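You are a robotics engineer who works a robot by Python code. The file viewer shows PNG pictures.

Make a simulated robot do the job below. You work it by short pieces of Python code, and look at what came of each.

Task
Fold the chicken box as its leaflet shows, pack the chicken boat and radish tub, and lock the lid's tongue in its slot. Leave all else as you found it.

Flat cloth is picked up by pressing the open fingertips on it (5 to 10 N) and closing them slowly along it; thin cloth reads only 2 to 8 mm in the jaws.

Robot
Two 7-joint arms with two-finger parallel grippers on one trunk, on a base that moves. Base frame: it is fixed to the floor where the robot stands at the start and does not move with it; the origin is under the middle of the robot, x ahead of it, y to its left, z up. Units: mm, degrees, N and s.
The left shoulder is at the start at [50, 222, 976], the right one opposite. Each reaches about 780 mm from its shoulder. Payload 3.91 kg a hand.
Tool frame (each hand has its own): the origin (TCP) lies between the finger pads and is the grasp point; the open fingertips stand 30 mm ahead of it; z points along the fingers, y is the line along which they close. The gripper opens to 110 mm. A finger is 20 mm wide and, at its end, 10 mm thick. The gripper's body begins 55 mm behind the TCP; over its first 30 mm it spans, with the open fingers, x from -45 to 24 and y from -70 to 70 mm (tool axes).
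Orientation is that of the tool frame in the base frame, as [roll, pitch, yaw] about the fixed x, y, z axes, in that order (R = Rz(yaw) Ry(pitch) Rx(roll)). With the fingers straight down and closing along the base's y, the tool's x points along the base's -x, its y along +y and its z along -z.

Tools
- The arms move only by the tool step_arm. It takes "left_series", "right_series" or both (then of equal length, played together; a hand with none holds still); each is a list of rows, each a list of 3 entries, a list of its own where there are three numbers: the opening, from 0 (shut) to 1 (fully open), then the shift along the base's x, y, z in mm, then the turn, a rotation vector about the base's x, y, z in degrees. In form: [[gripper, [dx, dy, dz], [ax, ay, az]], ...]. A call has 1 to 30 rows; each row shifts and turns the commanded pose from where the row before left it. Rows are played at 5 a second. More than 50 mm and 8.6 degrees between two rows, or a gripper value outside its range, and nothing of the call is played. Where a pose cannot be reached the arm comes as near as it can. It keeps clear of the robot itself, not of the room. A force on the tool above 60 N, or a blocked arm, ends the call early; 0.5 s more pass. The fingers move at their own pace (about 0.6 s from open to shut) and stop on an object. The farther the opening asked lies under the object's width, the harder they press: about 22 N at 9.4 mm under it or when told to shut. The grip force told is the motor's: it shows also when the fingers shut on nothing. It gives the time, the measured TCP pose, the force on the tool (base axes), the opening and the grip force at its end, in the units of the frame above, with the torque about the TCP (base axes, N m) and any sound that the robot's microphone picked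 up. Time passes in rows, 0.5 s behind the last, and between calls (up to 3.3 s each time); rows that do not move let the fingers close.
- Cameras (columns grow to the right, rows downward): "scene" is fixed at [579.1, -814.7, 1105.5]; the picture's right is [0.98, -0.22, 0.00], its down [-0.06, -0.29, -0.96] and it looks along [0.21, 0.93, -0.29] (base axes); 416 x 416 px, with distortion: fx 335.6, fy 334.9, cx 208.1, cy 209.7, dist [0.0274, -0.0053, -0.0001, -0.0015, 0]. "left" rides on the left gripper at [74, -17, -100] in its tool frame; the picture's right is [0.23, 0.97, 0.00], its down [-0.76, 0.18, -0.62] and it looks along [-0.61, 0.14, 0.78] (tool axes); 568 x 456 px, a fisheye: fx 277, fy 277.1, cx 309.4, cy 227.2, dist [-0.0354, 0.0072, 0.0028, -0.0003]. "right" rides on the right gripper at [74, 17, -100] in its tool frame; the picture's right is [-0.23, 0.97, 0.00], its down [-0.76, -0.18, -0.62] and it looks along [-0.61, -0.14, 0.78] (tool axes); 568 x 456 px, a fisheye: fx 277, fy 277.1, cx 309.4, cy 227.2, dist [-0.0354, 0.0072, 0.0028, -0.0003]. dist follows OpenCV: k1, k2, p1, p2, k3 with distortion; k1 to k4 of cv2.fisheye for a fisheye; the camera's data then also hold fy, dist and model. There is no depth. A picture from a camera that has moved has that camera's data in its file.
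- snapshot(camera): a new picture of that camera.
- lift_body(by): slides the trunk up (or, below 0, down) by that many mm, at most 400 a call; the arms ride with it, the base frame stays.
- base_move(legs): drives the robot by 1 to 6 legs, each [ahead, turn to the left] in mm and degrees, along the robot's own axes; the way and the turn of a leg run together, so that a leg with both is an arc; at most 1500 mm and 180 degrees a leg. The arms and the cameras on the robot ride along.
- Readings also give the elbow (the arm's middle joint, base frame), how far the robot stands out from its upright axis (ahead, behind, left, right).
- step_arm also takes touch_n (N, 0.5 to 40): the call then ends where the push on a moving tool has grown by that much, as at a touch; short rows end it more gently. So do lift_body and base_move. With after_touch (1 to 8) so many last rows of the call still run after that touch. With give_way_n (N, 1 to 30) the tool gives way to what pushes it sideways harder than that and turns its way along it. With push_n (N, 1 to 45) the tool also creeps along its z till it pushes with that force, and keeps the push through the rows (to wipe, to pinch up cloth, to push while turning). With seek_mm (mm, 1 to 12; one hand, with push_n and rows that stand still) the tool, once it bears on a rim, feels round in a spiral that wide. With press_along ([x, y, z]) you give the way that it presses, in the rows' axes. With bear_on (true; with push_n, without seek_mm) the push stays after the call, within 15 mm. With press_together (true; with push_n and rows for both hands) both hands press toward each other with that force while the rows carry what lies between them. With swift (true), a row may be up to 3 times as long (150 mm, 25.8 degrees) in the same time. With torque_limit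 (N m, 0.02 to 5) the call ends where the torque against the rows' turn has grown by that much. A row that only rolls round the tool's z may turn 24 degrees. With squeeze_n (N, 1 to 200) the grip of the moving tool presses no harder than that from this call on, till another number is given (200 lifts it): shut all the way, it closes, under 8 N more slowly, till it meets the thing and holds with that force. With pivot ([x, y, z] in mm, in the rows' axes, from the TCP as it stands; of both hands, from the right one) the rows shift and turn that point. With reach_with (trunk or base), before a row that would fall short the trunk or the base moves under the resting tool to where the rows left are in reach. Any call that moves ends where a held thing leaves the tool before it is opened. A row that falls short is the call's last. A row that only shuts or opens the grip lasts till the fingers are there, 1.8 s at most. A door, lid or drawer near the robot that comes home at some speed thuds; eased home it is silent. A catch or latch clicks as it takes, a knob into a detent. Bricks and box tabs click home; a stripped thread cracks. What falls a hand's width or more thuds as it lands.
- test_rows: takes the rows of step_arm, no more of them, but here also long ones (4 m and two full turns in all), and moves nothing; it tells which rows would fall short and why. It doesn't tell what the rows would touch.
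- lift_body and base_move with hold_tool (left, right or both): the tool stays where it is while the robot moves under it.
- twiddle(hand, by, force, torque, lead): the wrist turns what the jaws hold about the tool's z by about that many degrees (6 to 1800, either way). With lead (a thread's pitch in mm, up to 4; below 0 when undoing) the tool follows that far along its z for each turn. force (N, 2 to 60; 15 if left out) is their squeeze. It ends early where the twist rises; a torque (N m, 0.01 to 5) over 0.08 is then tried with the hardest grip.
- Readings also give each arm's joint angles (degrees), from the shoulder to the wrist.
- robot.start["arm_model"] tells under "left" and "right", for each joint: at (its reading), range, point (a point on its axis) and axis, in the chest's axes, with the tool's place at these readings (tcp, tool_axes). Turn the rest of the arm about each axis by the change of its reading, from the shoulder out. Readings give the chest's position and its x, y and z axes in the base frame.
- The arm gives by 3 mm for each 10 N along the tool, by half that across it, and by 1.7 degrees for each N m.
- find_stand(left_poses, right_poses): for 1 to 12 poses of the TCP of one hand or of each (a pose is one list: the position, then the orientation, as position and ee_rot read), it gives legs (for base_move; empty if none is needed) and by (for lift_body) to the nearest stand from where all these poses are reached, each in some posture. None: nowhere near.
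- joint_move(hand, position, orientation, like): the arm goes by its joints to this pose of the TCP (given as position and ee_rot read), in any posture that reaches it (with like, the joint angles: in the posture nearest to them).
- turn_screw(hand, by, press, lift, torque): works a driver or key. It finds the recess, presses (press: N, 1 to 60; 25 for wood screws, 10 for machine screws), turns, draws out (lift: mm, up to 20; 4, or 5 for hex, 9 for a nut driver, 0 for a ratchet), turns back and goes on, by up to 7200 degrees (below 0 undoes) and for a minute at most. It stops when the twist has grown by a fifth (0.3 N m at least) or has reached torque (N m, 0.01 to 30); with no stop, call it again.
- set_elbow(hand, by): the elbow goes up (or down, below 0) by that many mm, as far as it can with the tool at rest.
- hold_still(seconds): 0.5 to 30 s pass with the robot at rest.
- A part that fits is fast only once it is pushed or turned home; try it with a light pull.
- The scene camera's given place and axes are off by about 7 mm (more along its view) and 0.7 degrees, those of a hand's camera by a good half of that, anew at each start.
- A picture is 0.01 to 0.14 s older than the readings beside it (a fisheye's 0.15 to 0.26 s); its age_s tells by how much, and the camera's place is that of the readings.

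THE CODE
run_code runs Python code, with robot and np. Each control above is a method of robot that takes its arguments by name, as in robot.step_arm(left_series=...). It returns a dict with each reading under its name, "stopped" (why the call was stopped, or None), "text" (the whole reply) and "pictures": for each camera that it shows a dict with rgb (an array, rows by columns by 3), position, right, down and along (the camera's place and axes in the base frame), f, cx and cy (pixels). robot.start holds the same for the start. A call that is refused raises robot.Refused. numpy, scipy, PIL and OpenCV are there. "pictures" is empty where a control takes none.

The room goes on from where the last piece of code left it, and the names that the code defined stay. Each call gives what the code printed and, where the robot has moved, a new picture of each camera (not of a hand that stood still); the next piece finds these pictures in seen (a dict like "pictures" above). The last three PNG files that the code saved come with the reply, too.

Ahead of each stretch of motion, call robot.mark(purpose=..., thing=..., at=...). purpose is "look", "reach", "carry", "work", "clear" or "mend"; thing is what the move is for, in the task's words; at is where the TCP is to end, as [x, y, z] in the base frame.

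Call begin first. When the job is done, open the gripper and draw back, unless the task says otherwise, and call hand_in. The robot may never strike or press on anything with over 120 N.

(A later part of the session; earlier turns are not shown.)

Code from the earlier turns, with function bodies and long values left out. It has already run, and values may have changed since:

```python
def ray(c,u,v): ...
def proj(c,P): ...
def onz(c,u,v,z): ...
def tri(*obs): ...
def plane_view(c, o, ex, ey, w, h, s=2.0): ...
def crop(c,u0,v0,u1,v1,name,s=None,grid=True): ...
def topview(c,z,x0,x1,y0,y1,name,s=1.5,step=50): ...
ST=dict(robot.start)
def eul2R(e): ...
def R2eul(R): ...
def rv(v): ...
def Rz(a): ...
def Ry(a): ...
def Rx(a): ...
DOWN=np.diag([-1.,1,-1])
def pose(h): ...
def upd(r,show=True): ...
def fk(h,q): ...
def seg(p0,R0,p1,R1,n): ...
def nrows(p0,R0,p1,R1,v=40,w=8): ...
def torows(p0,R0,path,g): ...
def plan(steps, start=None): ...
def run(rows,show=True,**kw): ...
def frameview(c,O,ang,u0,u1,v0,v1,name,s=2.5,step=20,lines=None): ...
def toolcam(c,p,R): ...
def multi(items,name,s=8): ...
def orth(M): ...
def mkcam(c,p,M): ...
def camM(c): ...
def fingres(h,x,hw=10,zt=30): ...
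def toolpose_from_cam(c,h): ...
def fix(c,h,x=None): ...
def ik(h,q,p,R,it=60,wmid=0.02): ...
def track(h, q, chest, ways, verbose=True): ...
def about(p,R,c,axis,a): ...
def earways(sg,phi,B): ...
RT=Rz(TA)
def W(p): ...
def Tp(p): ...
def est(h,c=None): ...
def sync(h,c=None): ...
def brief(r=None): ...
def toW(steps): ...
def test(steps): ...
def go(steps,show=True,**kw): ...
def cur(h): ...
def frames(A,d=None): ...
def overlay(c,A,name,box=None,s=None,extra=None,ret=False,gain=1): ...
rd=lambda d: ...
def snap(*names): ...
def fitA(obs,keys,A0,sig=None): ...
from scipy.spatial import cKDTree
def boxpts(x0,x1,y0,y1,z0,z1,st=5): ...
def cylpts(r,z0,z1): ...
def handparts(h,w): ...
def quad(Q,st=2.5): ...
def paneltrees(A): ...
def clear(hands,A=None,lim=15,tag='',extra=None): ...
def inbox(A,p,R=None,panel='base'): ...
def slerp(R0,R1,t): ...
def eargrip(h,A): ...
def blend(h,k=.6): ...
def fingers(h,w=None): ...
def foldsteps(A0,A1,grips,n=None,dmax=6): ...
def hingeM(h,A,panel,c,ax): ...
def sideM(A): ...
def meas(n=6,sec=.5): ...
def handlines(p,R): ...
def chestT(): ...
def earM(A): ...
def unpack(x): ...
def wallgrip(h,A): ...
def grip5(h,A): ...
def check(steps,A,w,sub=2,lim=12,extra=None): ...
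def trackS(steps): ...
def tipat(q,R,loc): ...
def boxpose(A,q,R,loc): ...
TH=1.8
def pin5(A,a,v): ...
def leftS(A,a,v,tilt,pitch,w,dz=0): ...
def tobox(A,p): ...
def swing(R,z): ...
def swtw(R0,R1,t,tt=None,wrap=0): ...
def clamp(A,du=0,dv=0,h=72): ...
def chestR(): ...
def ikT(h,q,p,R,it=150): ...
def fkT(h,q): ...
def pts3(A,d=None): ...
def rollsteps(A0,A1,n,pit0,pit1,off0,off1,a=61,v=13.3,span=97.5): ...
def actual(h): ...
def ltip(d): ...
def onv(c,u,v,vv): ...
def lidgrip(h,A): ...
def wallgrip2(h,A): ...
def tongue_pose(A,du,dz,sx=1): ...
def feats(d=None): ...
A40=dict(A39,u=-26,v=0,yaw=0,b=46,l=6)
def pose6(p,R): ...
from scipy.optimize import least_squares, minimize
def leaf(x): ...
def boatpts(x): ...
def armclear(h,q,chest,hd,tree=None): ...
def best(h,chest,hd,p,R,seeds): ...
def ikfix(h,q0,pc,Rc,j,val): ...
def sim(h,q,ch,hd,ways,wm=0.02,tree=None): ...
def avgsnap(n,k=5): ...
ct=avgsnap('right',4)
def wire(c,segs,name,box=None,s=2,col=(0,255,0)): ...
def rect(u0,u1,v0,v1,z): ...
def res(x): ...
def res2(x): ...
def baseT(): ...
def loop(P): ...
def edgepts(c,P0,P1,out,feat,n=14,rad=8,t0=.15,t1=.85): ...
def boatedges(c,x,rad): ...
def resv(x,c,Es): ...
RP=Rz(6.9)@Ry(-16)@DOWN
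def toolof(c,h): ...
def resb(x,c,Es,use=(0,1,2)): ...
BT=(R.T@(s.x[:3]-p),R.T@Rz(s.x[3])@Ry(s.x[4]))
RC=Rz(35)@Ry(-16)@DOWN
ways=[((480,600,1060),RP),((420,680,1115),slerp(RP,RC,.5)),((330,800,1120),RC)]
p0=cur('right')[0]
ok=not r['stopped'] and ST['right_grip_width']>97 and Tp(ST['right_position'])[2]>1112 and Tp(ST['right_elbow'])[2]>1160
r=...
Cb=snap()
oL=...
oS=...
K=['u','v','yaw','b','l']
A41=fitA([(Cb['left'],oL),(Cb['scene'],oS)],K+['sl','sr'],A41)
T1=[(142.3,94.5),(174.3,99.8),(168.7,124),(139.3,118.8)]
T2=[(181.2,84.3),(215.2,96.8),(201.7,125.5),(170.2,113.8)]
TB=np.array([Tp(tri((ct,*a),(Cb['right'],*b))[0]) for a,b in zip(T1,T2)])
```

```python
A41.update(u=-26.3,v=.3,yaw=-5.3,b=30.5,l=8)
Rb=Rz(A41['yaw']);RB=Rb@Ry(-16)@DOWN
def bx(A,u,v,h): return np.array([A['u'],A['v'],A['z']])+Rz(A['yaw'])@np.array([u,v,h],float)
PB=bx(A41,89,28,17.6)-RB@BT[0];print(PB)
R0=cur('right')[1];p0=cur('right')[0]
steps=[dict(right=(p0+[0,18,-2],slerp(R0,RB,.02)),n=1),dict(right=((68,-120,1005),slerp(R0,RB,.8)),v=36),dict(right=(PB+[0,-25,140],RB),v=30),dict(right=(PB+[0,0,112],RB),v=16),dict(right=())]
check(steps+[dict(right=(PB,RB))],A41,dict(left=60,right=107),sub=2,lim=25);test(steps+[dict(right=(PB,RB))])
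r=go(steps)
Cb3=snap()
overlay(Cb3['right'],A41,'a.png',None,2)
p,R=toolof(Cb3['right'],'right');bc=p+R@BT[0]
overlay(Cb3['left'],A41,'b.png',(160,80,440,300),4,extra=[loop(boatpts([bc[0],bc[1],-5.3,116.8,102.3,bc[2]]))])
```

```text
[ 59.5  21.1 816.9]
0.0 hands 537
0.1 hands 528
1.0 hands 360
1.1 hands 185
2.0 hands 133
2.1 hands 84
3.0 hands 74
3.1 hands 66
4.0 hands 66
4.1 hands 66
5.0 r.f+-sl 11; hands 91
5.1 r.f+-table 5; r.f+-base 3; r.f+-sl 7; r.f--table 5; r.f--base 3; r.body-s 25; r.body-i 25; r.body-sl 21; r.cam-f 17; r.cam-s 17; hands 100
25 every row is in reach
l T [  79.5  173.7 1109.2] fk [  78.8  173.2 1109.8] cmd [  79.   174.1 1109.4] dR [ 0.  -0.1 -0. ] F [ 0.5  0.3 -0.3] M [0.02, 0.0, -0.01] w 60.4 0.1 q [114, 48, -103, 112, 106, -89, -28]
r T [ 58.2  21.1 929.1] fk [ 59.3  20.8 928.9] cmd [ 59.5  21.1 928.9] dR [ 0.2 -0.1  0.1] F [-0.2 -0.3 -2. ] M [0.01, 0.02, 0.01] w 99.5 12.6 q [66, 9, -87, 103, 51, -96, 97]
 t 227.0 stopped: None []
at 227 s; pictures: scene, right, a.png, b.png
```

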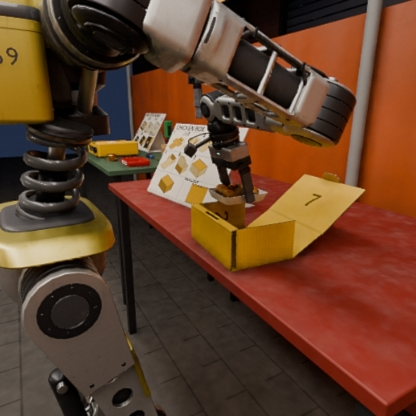

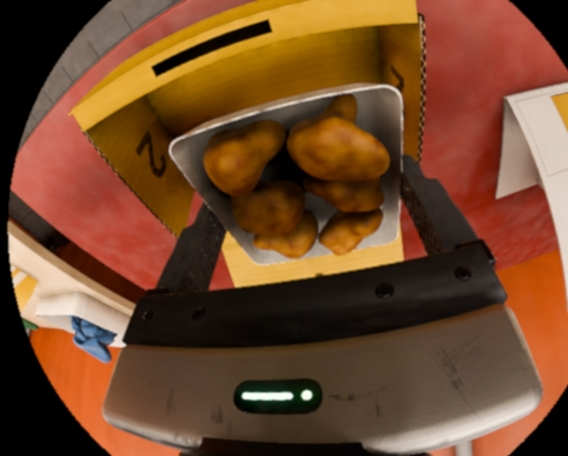

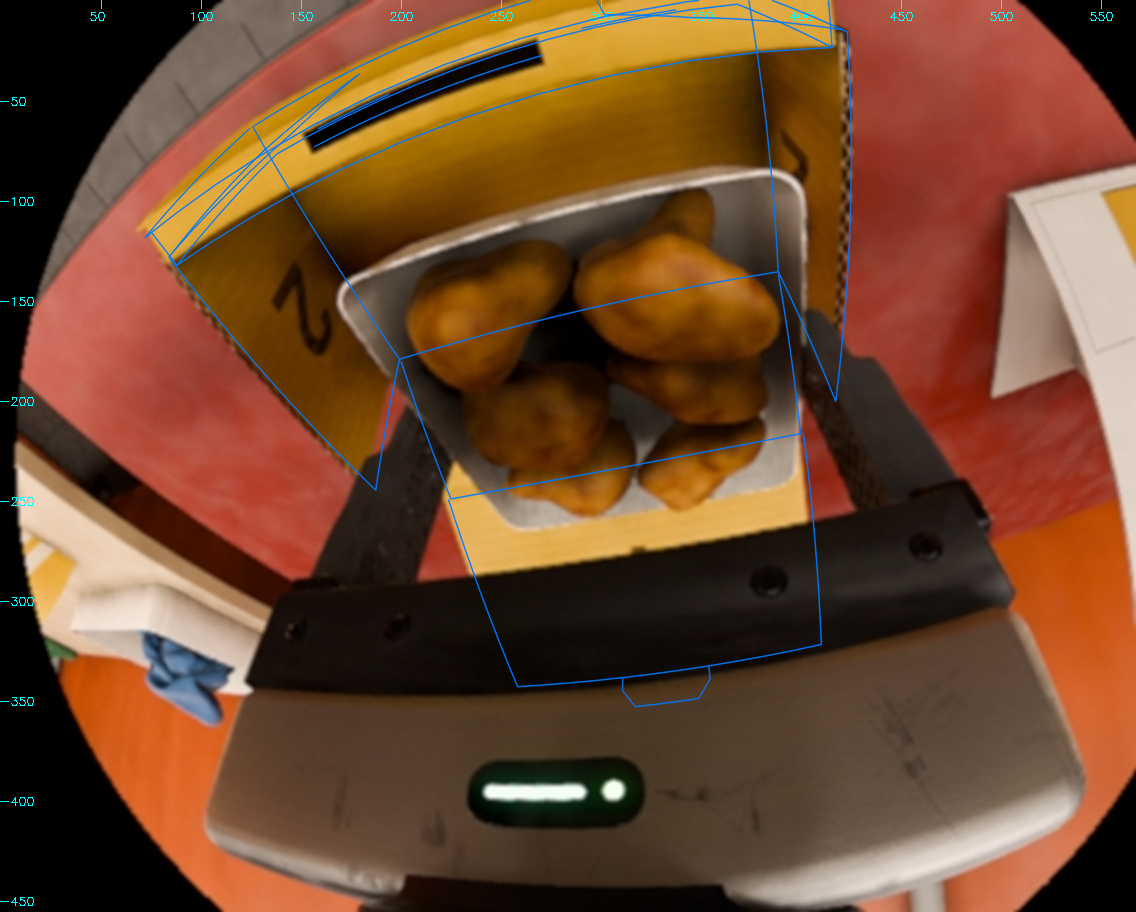

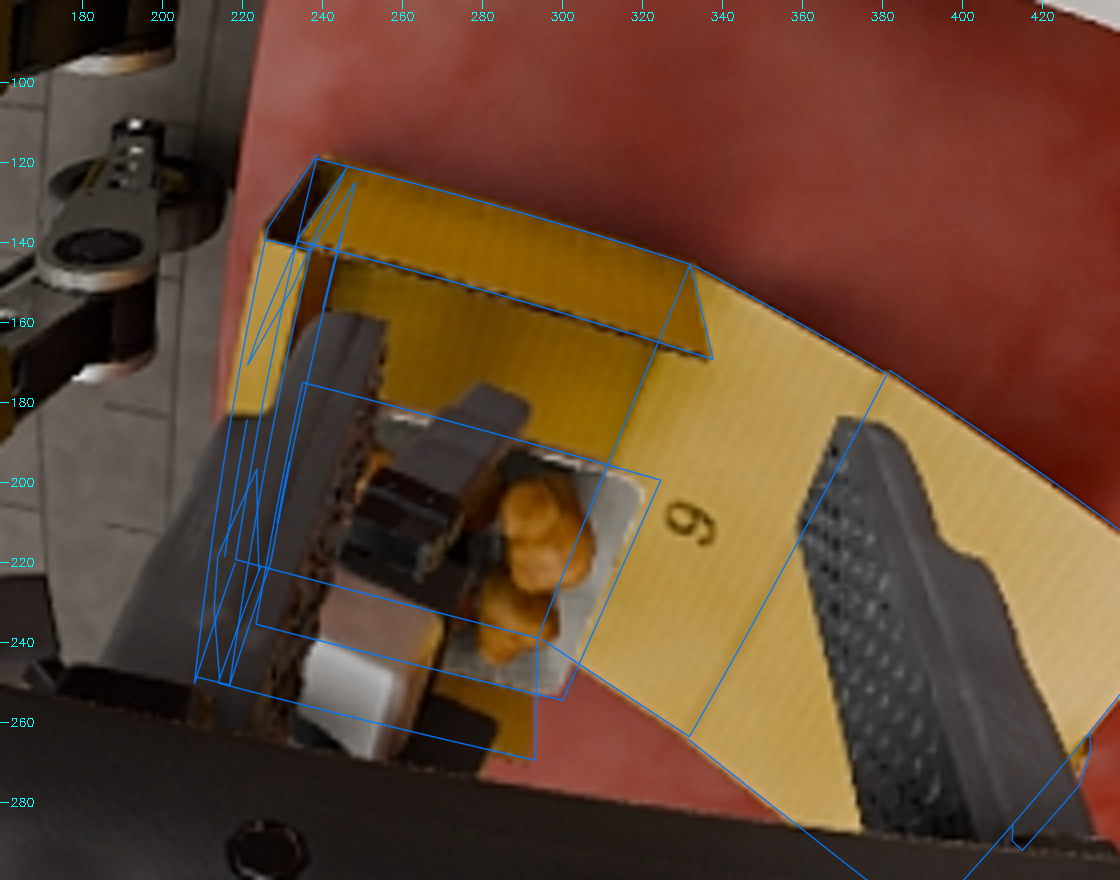

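```python
PB=PB+[0.5,-1,0]
r=go([dict(right=(PB+[0,0,24],RB),v=22),dict(right=(PB+[0,0,7],RB),v=9)])
if not r['stopped']:
    r=go([dict(right=(PB+[0,0,-1.5],RB),v=2.2)],touch_n=2)
    meas(1);print(ST['right_force'])
Cb4=snap()
overlay(Cb4['left'],None,'b.png',(160,80,440,300),4,gain=1.4)
```

```text
l T [  79.5  173.7 1109. ] fk [  79.6  174.7 1110. ] cmd [  79.   174.1 1109.4] dR [ 0.  -0.1 -0. ] F [-0.1  0.3 -1.5] M [-0.0, 0.02, 0.01] w 60.4 0.1 q [114, 48, -103, 111, 106, -89, -28]
r T [ 58.3  19.6 823.4] fk [ 59.4  20.2 823.5] cmd [ 60.   20.1 823.9] dR [ 0.1 -0.1 -0.1] F [ 0.4 -0.2 -1.4] M [-0.02, -0.02, 0.03] w 99.5 13.0 q [57, 9, -95, 92, 41, -84, 95]
 t 228.9 stopped: None []
l T [  79.4  173.8 1108.9] fk [  79.6  174.6 1110. ] cmd [  79.   174.1 1109.4] dR [0. 0. 0.] F [-0.4 -0.1  0.7] M [-0.02, 0.01, 0.0] w 60.4 0.1 q [114, 48, -103, 111, 106, -89, -28]
r T [ 59.6  20.6 819.7] fk [ 59.6  20.9 819. ] cmd [ 59.6  20.8 819.3] dR [0. 0. 0.] F [-0.7 -1.  -1.6] M [0.04, -0.01, 0.01] w 99.5 13.1 q [57, 8, -95, 92, 40, -83, 95]
 t 230.3 stopped: stopped in row 4 (right hand): the force on the tool changed by as much as was asked; the commanded pose now lies on the row's line, as far along as the tool got ["stopped in row 4 (right hand): the force on the tool changed by as much as was asked; the commanded pose now lies on the row's line, as far along as the tool got"]
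[-0.  -0.1 -1.2]
at 231 s; pictures: scene, right, b.png
```

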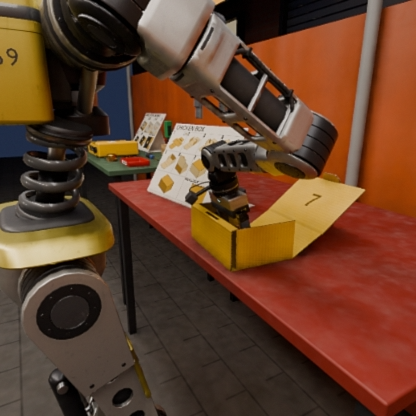

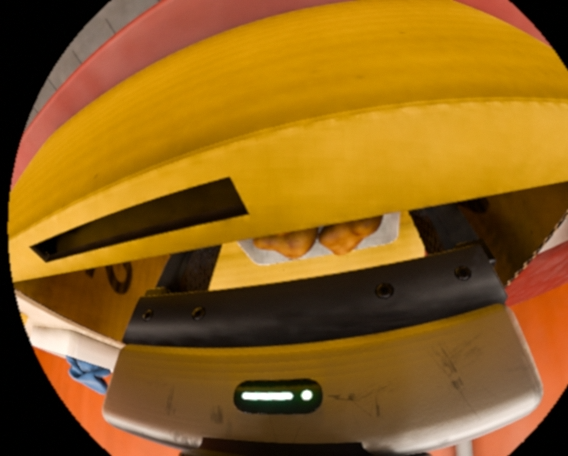

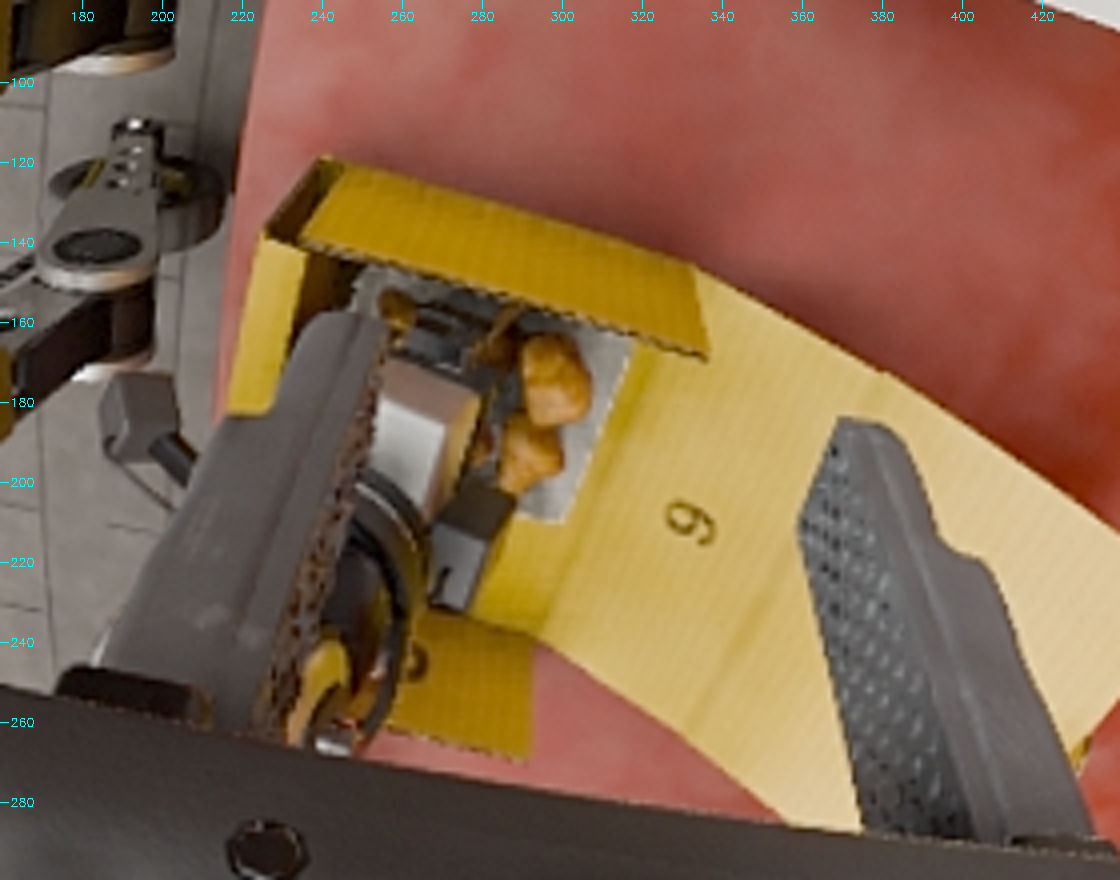

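```python
p0=cur('right')[0]
r=go([dict(right=(p0+[0,0,-2],RB),n=1),dict(right=()),dict(right=())]);print(ST['right_mean force'])
if ST['right_mean force'][2]>-0.8:
    p0=cur('right')[0]
    robot.mark(purpose='clear',thing='chicken boat',at=list(W(p0+[0,-3,110])))
    r=go([dict(right=(None,None,0.985),n=3),dict(right=(p0+[0,0,20],RB),v=10),dict(right=(p0+[0,-3,110],RB),v=32)])
    Cb5=snap();overlay(Cb5['right'],A41,'a.png',None,2,gain=1.3)
```

```text
l T [  79.3  173.7 1109. ] fk [  79.   174.5 1109.9] cmd [  79.   174.1 1109.4] dR [ 0.  -0.1 -0. ] F [ 0.3  0.1 -0.3] M [0.01, -0.01, 0.0] w 60.4 0.0 q [114, 48, -103, 112, 106, -89, -28]
r T [ 58.1  20.5 818. ] fk [ 60.4  20.5 818.5] cmd [ 59.6  20.8 817.3] dR [-0.  -0.1 -0.1] F [-0.4  0.8  1.7] M [-0.13, -0.06, -0.02] w 99.5 12.3 q [57, 8, -95, 91, 40, -83, 95]
 t 231.4 stopped: None []
[-0.53, -0.06, 2.07]
l T [  79.4  173.8 1108.9] fk [  79.6  174.4 1110.2] cmd [  79.   174.1 1109.4] dR [0. 0. 0.] F [ 0.  -0.6  0.3] M [0.03, 0.05, 0.0] w 60.4 0.1 q [114, 48, -103, 112, 106, -89, -28]
r T [ 58.7  16.7 927.9] fk [ 59.9  17.3 927.3] cmd [ 59.6  17.8 927.3] dR [ 0.2 -0.1  0.2] F [-0.2 -0.7 -0.6] M [-0.02, -0.02, 0.0] w 108.4 0.1 q [66, 10, -87, 104, 50, -96, 96]
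 t 233.7 stopped: None []
at 234 s; pictures: scene, right, a.png
```

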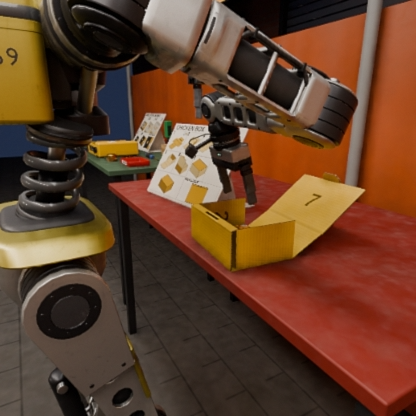

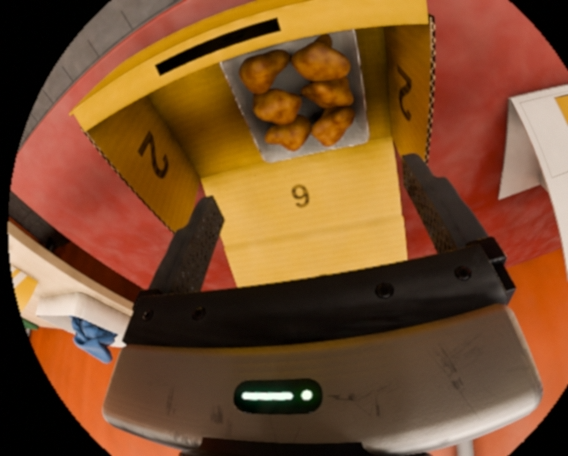

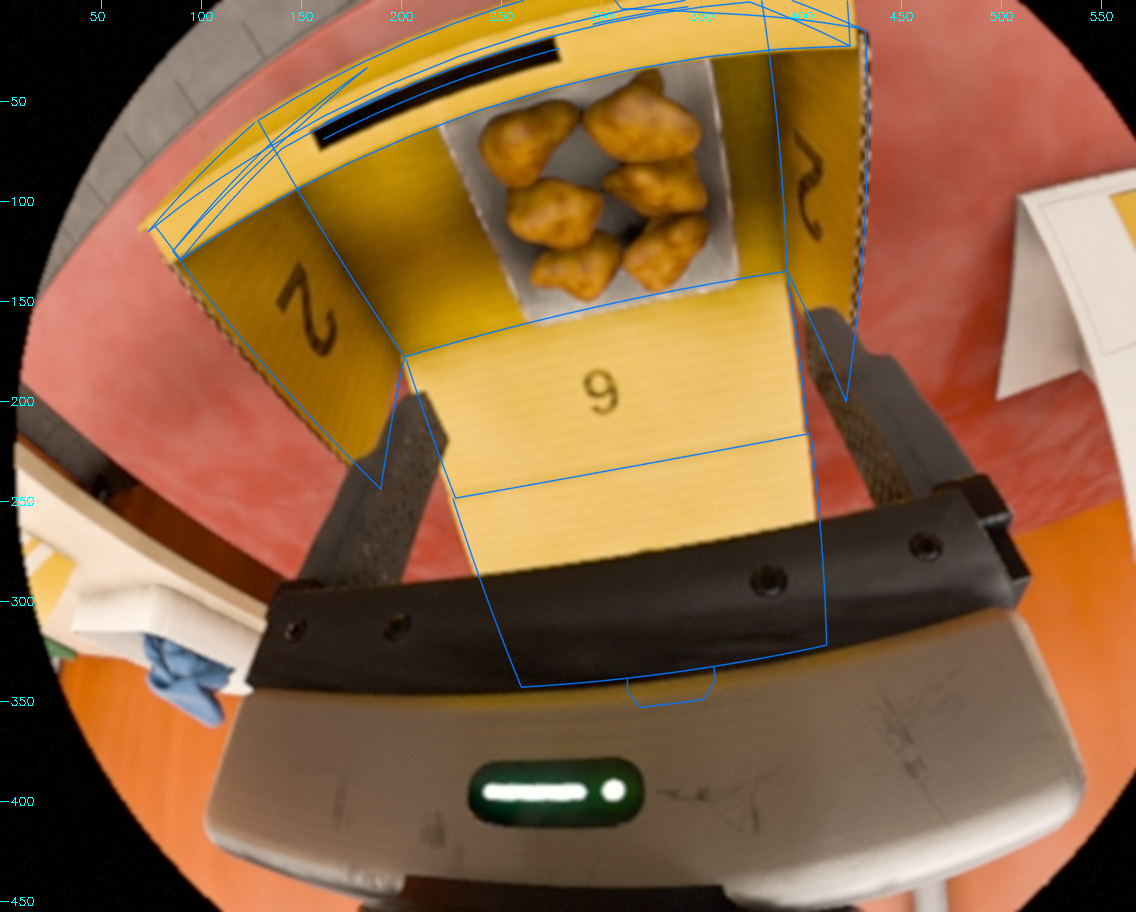

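```python
RU=Rz(-92.2)@Ry(-8)@DOWN
c,hd,_,_=baseT()
ways=[((56,-40,955),slerp(RB,RU,.05)),((0,-580,950),slerp(RB,RU,.92)),((-12,-655,915),RU),((-13,-672,897),RU)]
CT=cKDTree(np.array([[-396,-618,z] for z in range(700,1130,20)],float))
q=sim('right',np.array(ST['right_joint angles']),c,hd,ways+[((-13,-679,840),RU)],tree=CT)
steps=[dict(right=(*ways[0],0.78),v=35),dict(right=ways[1],v=48),dict(right=ways[2],v=30),dict(right=ways[3],v=14),dict(right=())]
test(steps);check(steps[:2],A41,dict(left=60,right=108),sub=8,lim=30)
robot.mark(purpose='reach',thing='radish tub',at=list(W(np.array([-13,-679,840.]))))
r=go(steps);print(Tp(ST['right_elbow']))
Cu=snap('right');cu=Cu['right']
print(proj(cu,[W(np.array([-13+a*28,-682+b*28,840.])) for a,b in((-1,1),(1,1),(1,-1),(-1,-1))]).round())
crop(cu,220,70,400,230,'a.png')
```

```text
r [56.0, -40.0, 955.0] [67, 20, -83, 114, 54, -100, 99] err 0.0 dq 6 margin 15 elbow [-3.0, -319.0, 1109.0] clr 361
r [0.0, -580.0, 950.0] [54, 97, -74, 97, 83, -70, 89] err 0.0 dq 8 margin 45 elbow [-276.0, -535.0, 1233.0] clr 119
r [-12.0, -655.0, 915.0] [51, 93, -77, 77, 89, -64, 79] err 0.0 dq 7 margin 51 elbow [-259.0, -535.0, 1219.0] clr 120
r [-13.0, -672.0, 897.0] [50, 90, -78, 71, 91, -62, 75] err 0.0 dq 6 margin 53 elbow [-248.0, -535.0, 1209.0] clr 127
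r [-13.0, -679.0, 840.0] [45, 83, -81, 62, 95, -54, 72] err 0.0 dq 5 margin 60 elbow [-224.0, -530.0, 1181.0] clr 132
20 every row is in reach
0.0 hands 74
0.1 hands 80
0.2 hands 85
0.3 hands 91
0.4 hands 98
0.5 hands 103
0.6 hands 110
0.7 hands 116
1.0 hands 174
1.1 hands 234
1.2 hands 296
1.3 hands 352
1.4 hands 404
1.5 hands 463
1.6 hands 527
1.7 hands 595
l T [  79.5  173.9 1109. ] fk [  78.8  173.9 1110.9] cmd [  79.   174.1 1109.4] dR [ 0.  -0.1 -0. ] F [ 0.5 -0.4 -0.8] M [0.03, -0.04, 0.0] w 60.4 0.1 q [114, 48, -103, 111, 106, -89, -28]
r T [ -12.9 -673.9  896.7] fk [ -12.3 -673.2  896.4] cmd [ -13. -672.  897.] dR [-0.1  0.   0.3] F [ 0.4 -0.  -0.7] M [0.01, -0.0, -0.01] w 85.7 0.0 q [45, 90, -73, 71, 91, -62, 75]
 t 238.0 stopped: None []
[-245.2 -535.9 1207.4]
[[249. 142.]
 [340. 118.]
 [356. 190.]
 [279. 207.]]
at 238 s; pictures: scene, right, a.png
```

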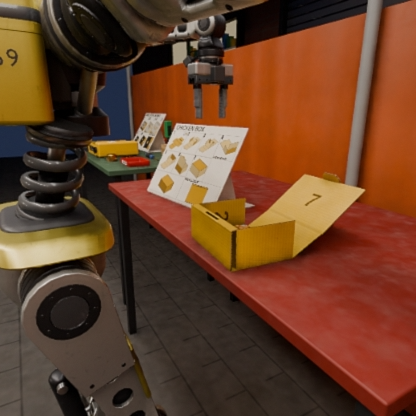

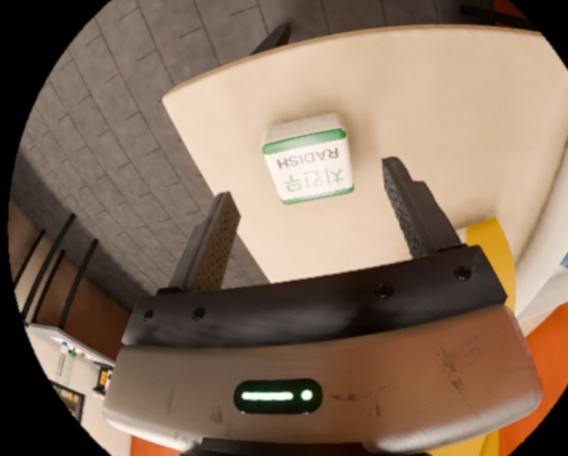

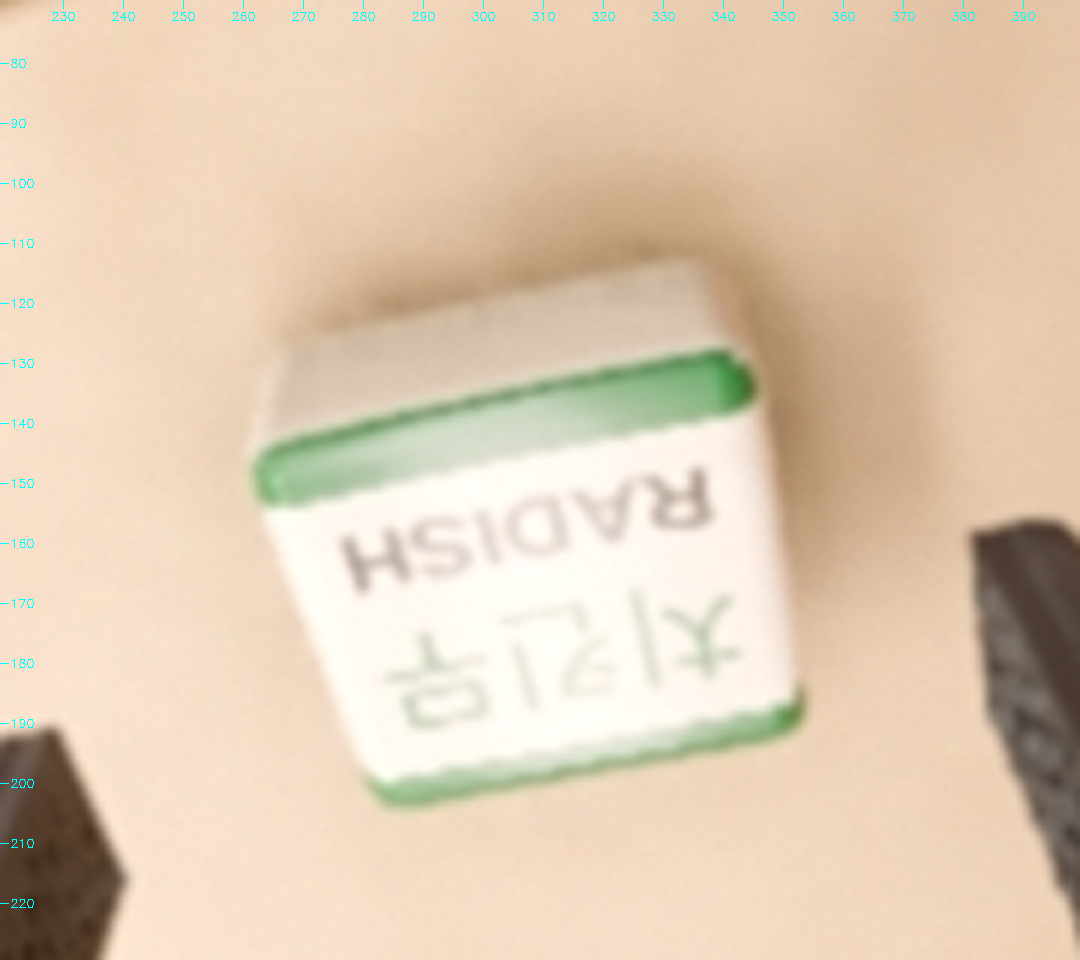

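```python
T3=[(259.3,144.3),(345,126.3),(354.7,191.3),(282,205.6)]
for z in(820,825,830,835,840):
    P=np.array([Tp(onz(cu,*a,z)) for a in T3]);d=P[1]-P[0]+P[2]-P[3];print(z,P.mean(0).round(1),np.linalg.norm(P-np.roll(P,1,0),axis=1).round(1),np.degrees(np.arctan2(d[1],d[0])).round(1))
def res(x):
    P=[W(p) for p in boatpts([x[0],x[1],x[2],x[3],x[3],x[4]])]
    return np.r_[(proj(cu,P)-T3).ravel(),(proj(Cb['right'],P)-T2).ravel(),.4*(proj(ct,P)-T1).ravel()]
s=least_squares(res,[-13,-685,-2,56,832]);XU=s.x;print(XU.round(1),s.fun.round(1))
p,e=tri((cu,163,98),(Cb['right'],163.5,36),(ct,116,56));print(Tp(p),e)
# bottom edge of the near face
for dv in(0,2,4,6):
    o,d=ray(cu,300,119.5);o=Tp(o);d=RT.T@d;print(dv,(o+d*(XU[1]+XU[3]/2-dv-o[1])/d[1]).round(1))
crop(cu,150,70,210,120,'a.png',s=8);crop(Cb['right'],140,15,200,65,'b.png',s=8)
```

```text
820 [ -14.  -697.7  820. ] [58.9 59.5 57.8 59.6] -2.5
825 [ -13.3 -694.4  825. ] [57.1 57.7 56.1 57.8] -2.5
830 [ -12.5 -691.   830. ] [55.4 55.9 54.4 56.1] -2.5
835 [ -11.8 -687.7  835. ] [53.6 54.1 52.7 54.3] -2.5
840 [ -11.1 -684.3  840. ] [51.9 52.4 50.9 52.5] -2.5
[ -12.9 -692.6   -2.9   56.6  827.4] [-0.4 -0.6 -0.7 -0.7  0.   0.7  0.3 -0.3 -0.1  0.9 -0.8  1.5 -0.5  0.4 -0.1  0.4  1.5 -0.2  1.  -0.1  1.  -0.6  1.4 -0.5]
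[-104.4 -609.7  798.5] [1.8, 5.1, 5.2]
0 [ -12.  -664.3  804. ]
2 [ -12.5 -666.3  799.3]
4 [ -13.1 -668.3  794.7]
6 [ -13.7 -670.3  790. ]
at 238 s; pictures: a.png, b.png
```

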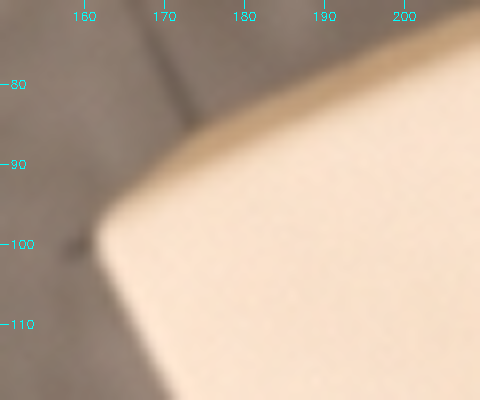

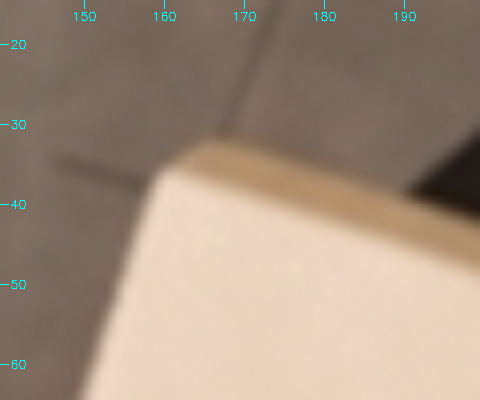

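```python
RU=Rz(-92.7)@Ry(-8)@DOWN
PU=np.array([-13,-692.3,825.])-13*RU[:,2];print(PU)
r=go([dict(right=(PU+[0,3,22],RU),v=20),dict(right=(PU,RU),v=9)])
if not r['stopped'] and abs(ST['right_force'][2])<4:
    r=go([dict(right=(None,None,0.0))],squeeze_n=12)
    if 48<ST['right_grip_width']<62:
        robot.mark(purpose='carry',thing='radish tub',at=list(W(bx(A41,89,-64,40))))
        r=go([dict(right=(PU+[0,1,12],RU),n=1),dict(right=(PU+[2,20,65],RU),v=28),dict(right=()),dict(right=())]);print(ST['right_mean force'])
Cu2=snap('right');crop(Cu2['right'],200,110,420,290,'a.png')
```

```text
[ -12.9 -690.5  837.9]
l T [  79.3  173.7 1108.9] fk [  78.3  174.8 1110.3] cmd [  79.   174.1 1109.4] dR [0. 0. 0.] F [-0.9  0.3 -0.2] M [-0.01, 0.03, 0.01] w 60.4 0.0 q [114, 48, -103, 112, 106, -89, -28]
r T [ -12.2 -691.4  836.7] fk [ -12.5 -690.7  837.6] cmd [ -12.9 -690.5  837.9] dR [-0.2  0.1  0.2] F [-0.9 -0.6  0.1] M [-0.02, 0.01, -0.01] w 85.7 0.1 q [47, 81, -82, 57, 97, -54, 68]
 t 239.6 stopped: None []
l T [  79.4  173.8 1109. ] fk [  78.8  175.  1110.4] cmd [  79.   174.1 1109.4] dR [ 0.  -0.1 -0. ] F [0.4 0.9 0.8] M [0.04, 0.02, 0.03] w 60.4 0.0 q [114, 48, -103, 111, 106, -89, -28]
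r T [ -11.7 -691.3  836.6] fk [ -11.9 -690.9  837.9] cmd [ -12.9 -690.5  837.9] dR [-0.2  0.   0.2] F [ 0.6 -0.4  0.4] M [0.0, -0.03, -0.03] w 57.6 11.5 q [47, 81, -82, 57, 97, -54, 69]
 t 241.2 stopped: None []
l T [  79.6  173.5 1109. ] fk [  78.9  174.9 1110.4] cmd [  79.   174.1 1109.4] dR [0. 0. 0.] F [ 0.4  0.9 -0.2] M [0.0, -0.02, -0.01] w 60.4 0.2 q [114, 48, -103, 111, 106, -89, -28]
r T [ -10.7 -671.7  901.3] fk [ -10.8 -671.5  902.3] cmd [ -10.9 -670.5  902.9] dR [-0.1  0.1  0.2] F [ 0.1  0.1 -0.7] M [-0.01, 0.01, 0.0] w 57.9 11.1 q [51, 90, -78, 71, 90, -63, 76]
 t 242.6 stopped: None []
[-0.42, 0.23, -0.46]
at 243 s; pictures: scene, right, a.png
```

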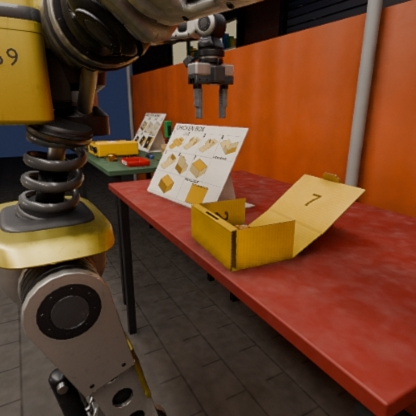

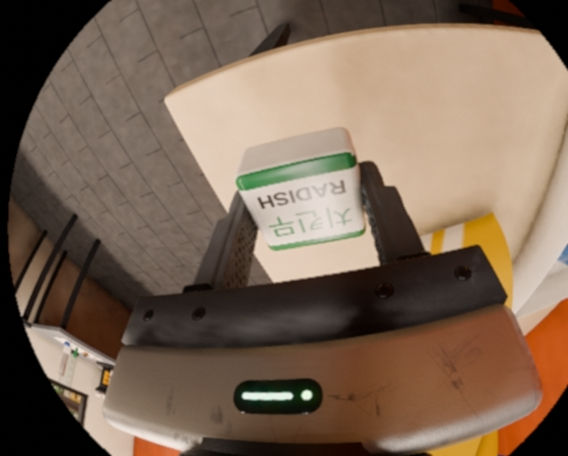

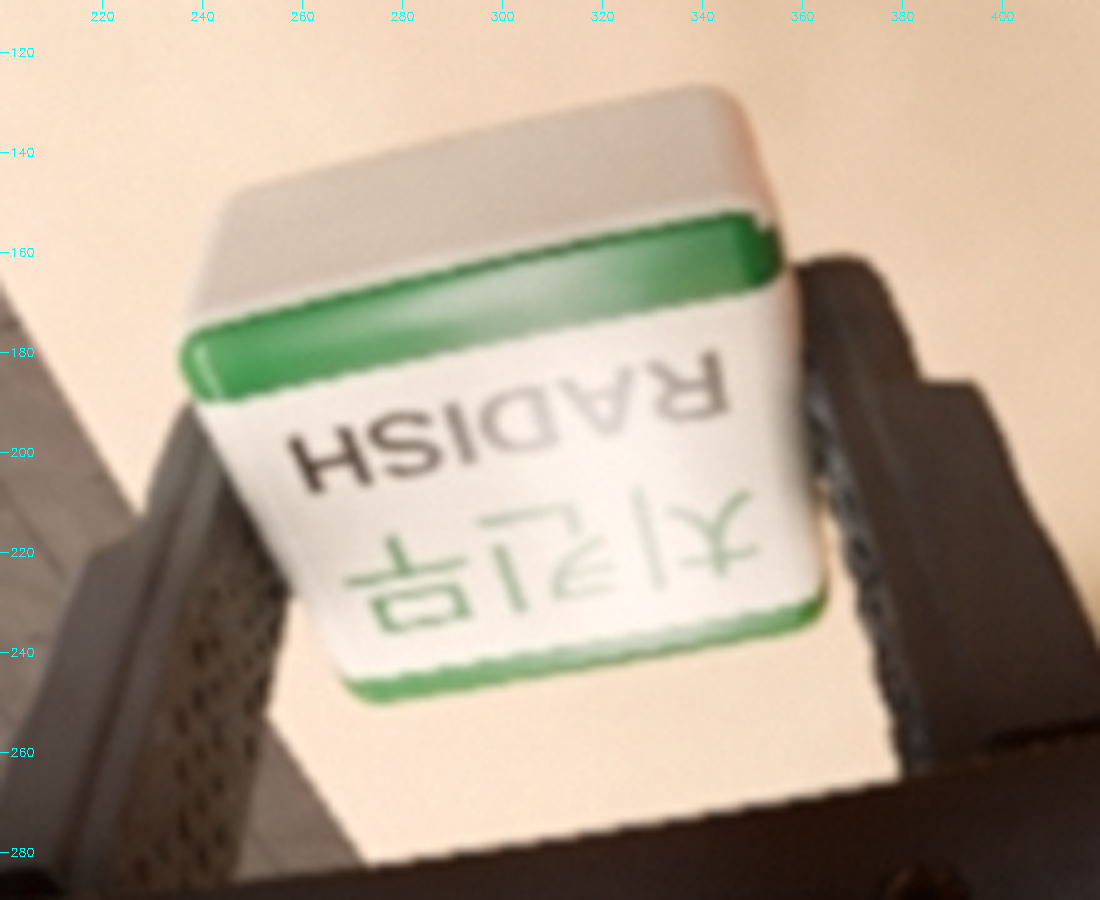

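```python
c2=Cu2['right'];p,R=toolof(c2,'right')
T4=[(232.5,176),(354.5,149.5),(366.5,234.5),(271.5,251.5)]
for dz in(-12,-10,-8):
    P=np.array([Tp(onz(c2,*a,p[2]+dz)) for a in T4]);print(dz,(P.mean(0)-p).round(1),np.linalg.norm(P-np.roll(P,1,0),axis=1).round(1))
RV=Rb@Rz(-90)@Ry(-8)@DOWN
PV=bx(A41,88,-64.5+2,40);print(PV)
steps=[dict(right=((-4,-600,935),RU),v=40),dict(right=(PV+[-6,-70,122],RV),v=46),dict(right=(PV+[0,-10,115],RV),v=30),dict(right=(PV+[0,0,103],RV),v=16),dict(right=())]
c,hd,_,_=baseT();sim('right',np.array(ST['right_joint angles']),c,hd,[s_['right'] for s_ in steps[:-1]]+[(PV,RV)],tree=CT)
check(steps+[dict(right=(PV,RV))],A41,dict(left=60,right=72),sub=2,lim=25);test(steps+[dict(right=(PV,RV))])
r=go(steps)
Cu3=snap();p,R=toolof(Cu3['right'],'right')
tc_=bx(A41,88,-64.5,18)
overlay(Cu3['right'],A41,'a.png',None,2,gain=1.3,extra=[loop(boatpts([p[0],p[1]-2,-5.3,59,59,800]))])
```

```text
-12 [ -0.3  -2.9 -12. ] [57.4 56.4 56.7 56.7]
-10 [  0.2  -1.1 -10. ] [56.2 55.3 55.6 55.6]
-8 [ 0.7  0.7 -8. ] [55.1 54.2 54.5 54.5]
[ 55.6 -70.1 822.4]
r [-4.0, -600.0, 935.0] [53, 95, -74, 91, 85, -69, 92] err 0.0 dq 11 margin 46 elbow [-269.0, -535.0, 1227.0] clr 120
r [50.0, -140.0, 944.0] [61, 34, -74, 114, 67, -106, 170] err 0.0 dq 8 margin 2 elbow [-39.0, -386.0, 1099.0] clr 121
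r [56.0, -80.0, 937.0] [58, 21, -71, 106, 61, -111, 172] err 0.0 dq 7 margin 0 elbow [-24.0, -325.0, 1071.0] clr 351
r [56.0, -70.0, 925.0] [57, 20, -72, 104, 60, -109, 172] err 0.0 dq 2 margin 0 elbow [-24.0, -316.0, 1067.0] clr 359
r [56.0, -70.0, 822.0] [49, 19, -79, 93, 50, -96, 167] err 0.0 dq 4 margin 5 elbow [-48.0, -311.0, 1032.0] clr 357
0.0 hands 661
0.1 hands 623
1.0 hands 398
1.1 hands 184
2.0 hands 154
2.1 hands 125
3.0 hands 121
3.1 hands 117
4.0 hands 117
4.1 hands 117
5.0 r.f--s 20; r.f--i 20; hands 139
5.1 r.f+-table 11; r.f+-base 9; r.f--table 11; r.f--base 9; r.f--s 17; r.f--i 17; r.body-s 14; r.body-i 14; r.body-sr 22; hands 155
21 every row is in reach
l T [  79.4  173.6 1108.9] fk [  78.6  174.5 1110.2] cmd [  79.   174.1 1109.4] dR [0. 0. 0.] F [ 0.4 -0.   0. ] M [0.01, 0.01, 0.02] w 60.4 0.1 q [114, 48, -103, 112, 106, -89, -28]
r T [ 56.  -71.4 924.5] fk [ 56.3 -70.6 925.1] cmd [ 55.6 -70.1 925.4] dR [-0.1  0.1 -0. ] F [-0.3  0.5 -1.6] M [0.01, 0.01, -0.02] w 57.9 11.0 q [59, 20, -75, 103, 61, -107, 172]
 t 246.4 stopped: None []
at 246 s; pictures: scene, right, a.png
```

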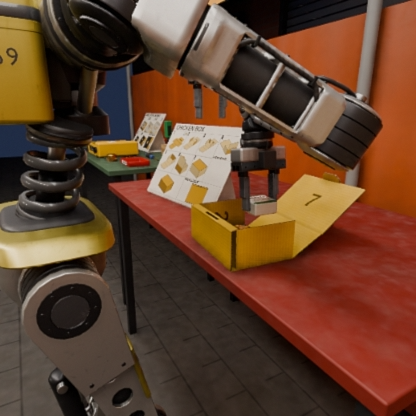

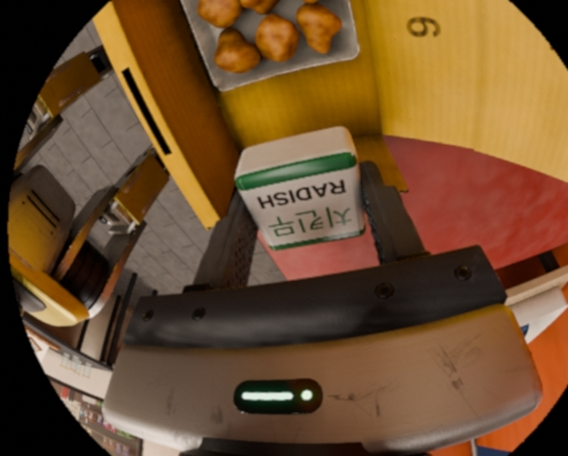

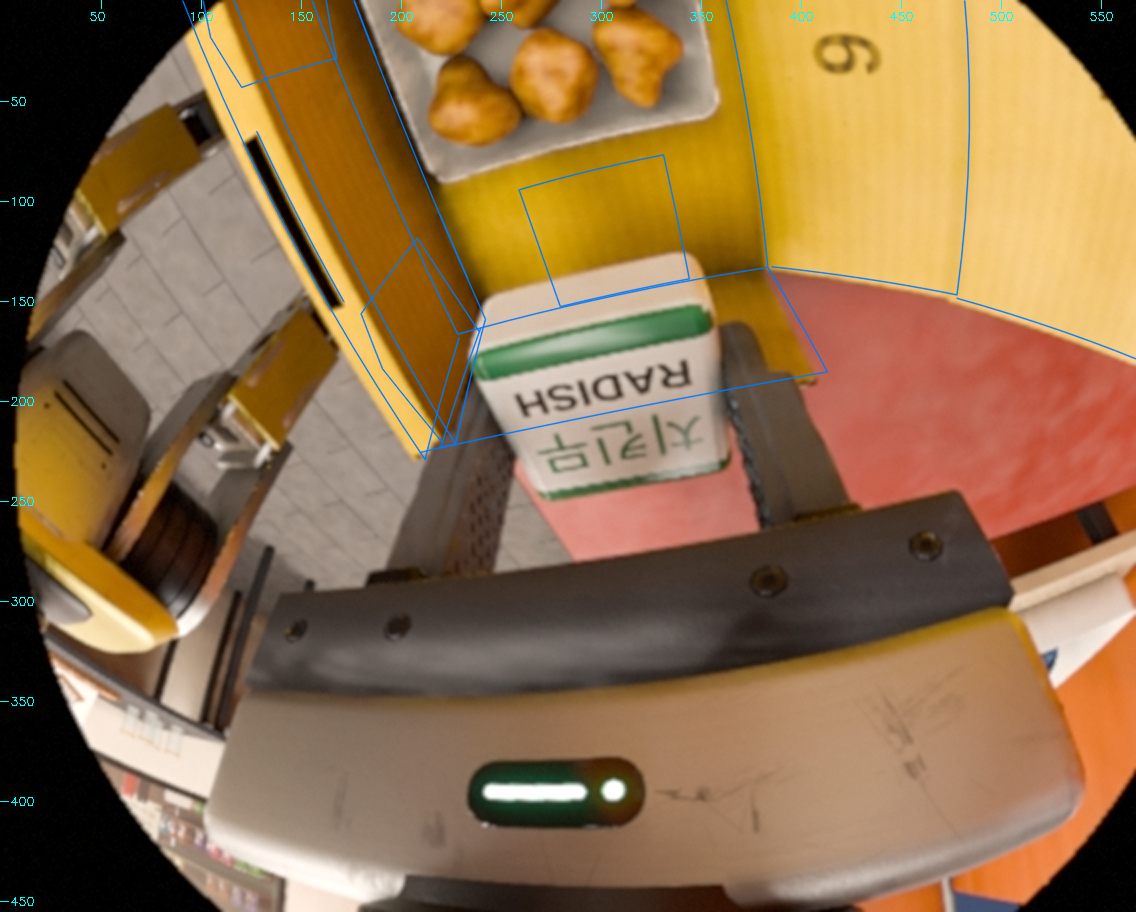

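```python
PV=PV+[-.5,0,0]
r=go([dict(right=(PV+[0,0,30],RV),v=25),dict(right=(PV+[0,0,12],RV),v=9)])
if not r['stopped'] and ST['right_force'][2]<1.5:
    r=go([dict(right=(PV+[0,0,-5],RV),v=2.5)],touch_n=2)
    meas(1);print(ST['right_force'])
Cu4=snap();overlay(Cu4['left'],None,'b.png',(160,80,440,300),4,gain=1.4)
```

```text
l T [  79.4  173.8 1108.9] fk [  78.7  175.  1110.5] cmd [  79.   174.1 1109.4] dR [0. 0. 0.] F [ 0.3  0.1 -0.4] M [0.02, 0.02, -0.01] w 60.4 0.1 q [114, 48, -103, 112, 106, -89, -28]
r T [ 54.9 -71.6 834.9] fk [ 55.6 -71.9 835. ] cmd [ 55.1 -70.1 834.4] dR [-0.1  0.1 -0. ] F [-0.  -0.4 -0.7] M [-0.01, 0.01, 0.0] w 57.9 10.9 q [52, 20, -81, 95, 53, -96, 169]
 t 247.9 stopped: None []
l T [  79.3  173.8 1108.9] fk [  78.6  175.  1110.6] cmd [  79.   174.1 1109.4] dR [0. 0. 0.] F [-0.   0.2  0.1] M [-0.04, 0.0, 0.0] w 60.4 0.0 q [114, 48, -103, 112, 106, -89, -28]
r T [ 56.2 -70.9 819.3] fk [ 56.3 -71.5 820.8] cmd [ 56.2 -71.2 820.1] dR [0. 0. 0.] F [0.4 0.1 1.2] M [0.0, 0.01, 0.03] w 57.9 11.2 q [51, 19, -82, 93, 52, -94, 168]
 t 249.9 stopped: stopped in row 7 (right hand): the force on the tool changed by as much as was asked; the commanded pose now lies on the row's line, as far along as the tool got ["stopped in row 7 (right hand): the force on the tool changed by as much as was asked; the commanded pose now lies on the row's line, as far along as the tool got"]
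[-0.4  0.6  0.4]
at 250 s; pictures: scene, right, b.png
```

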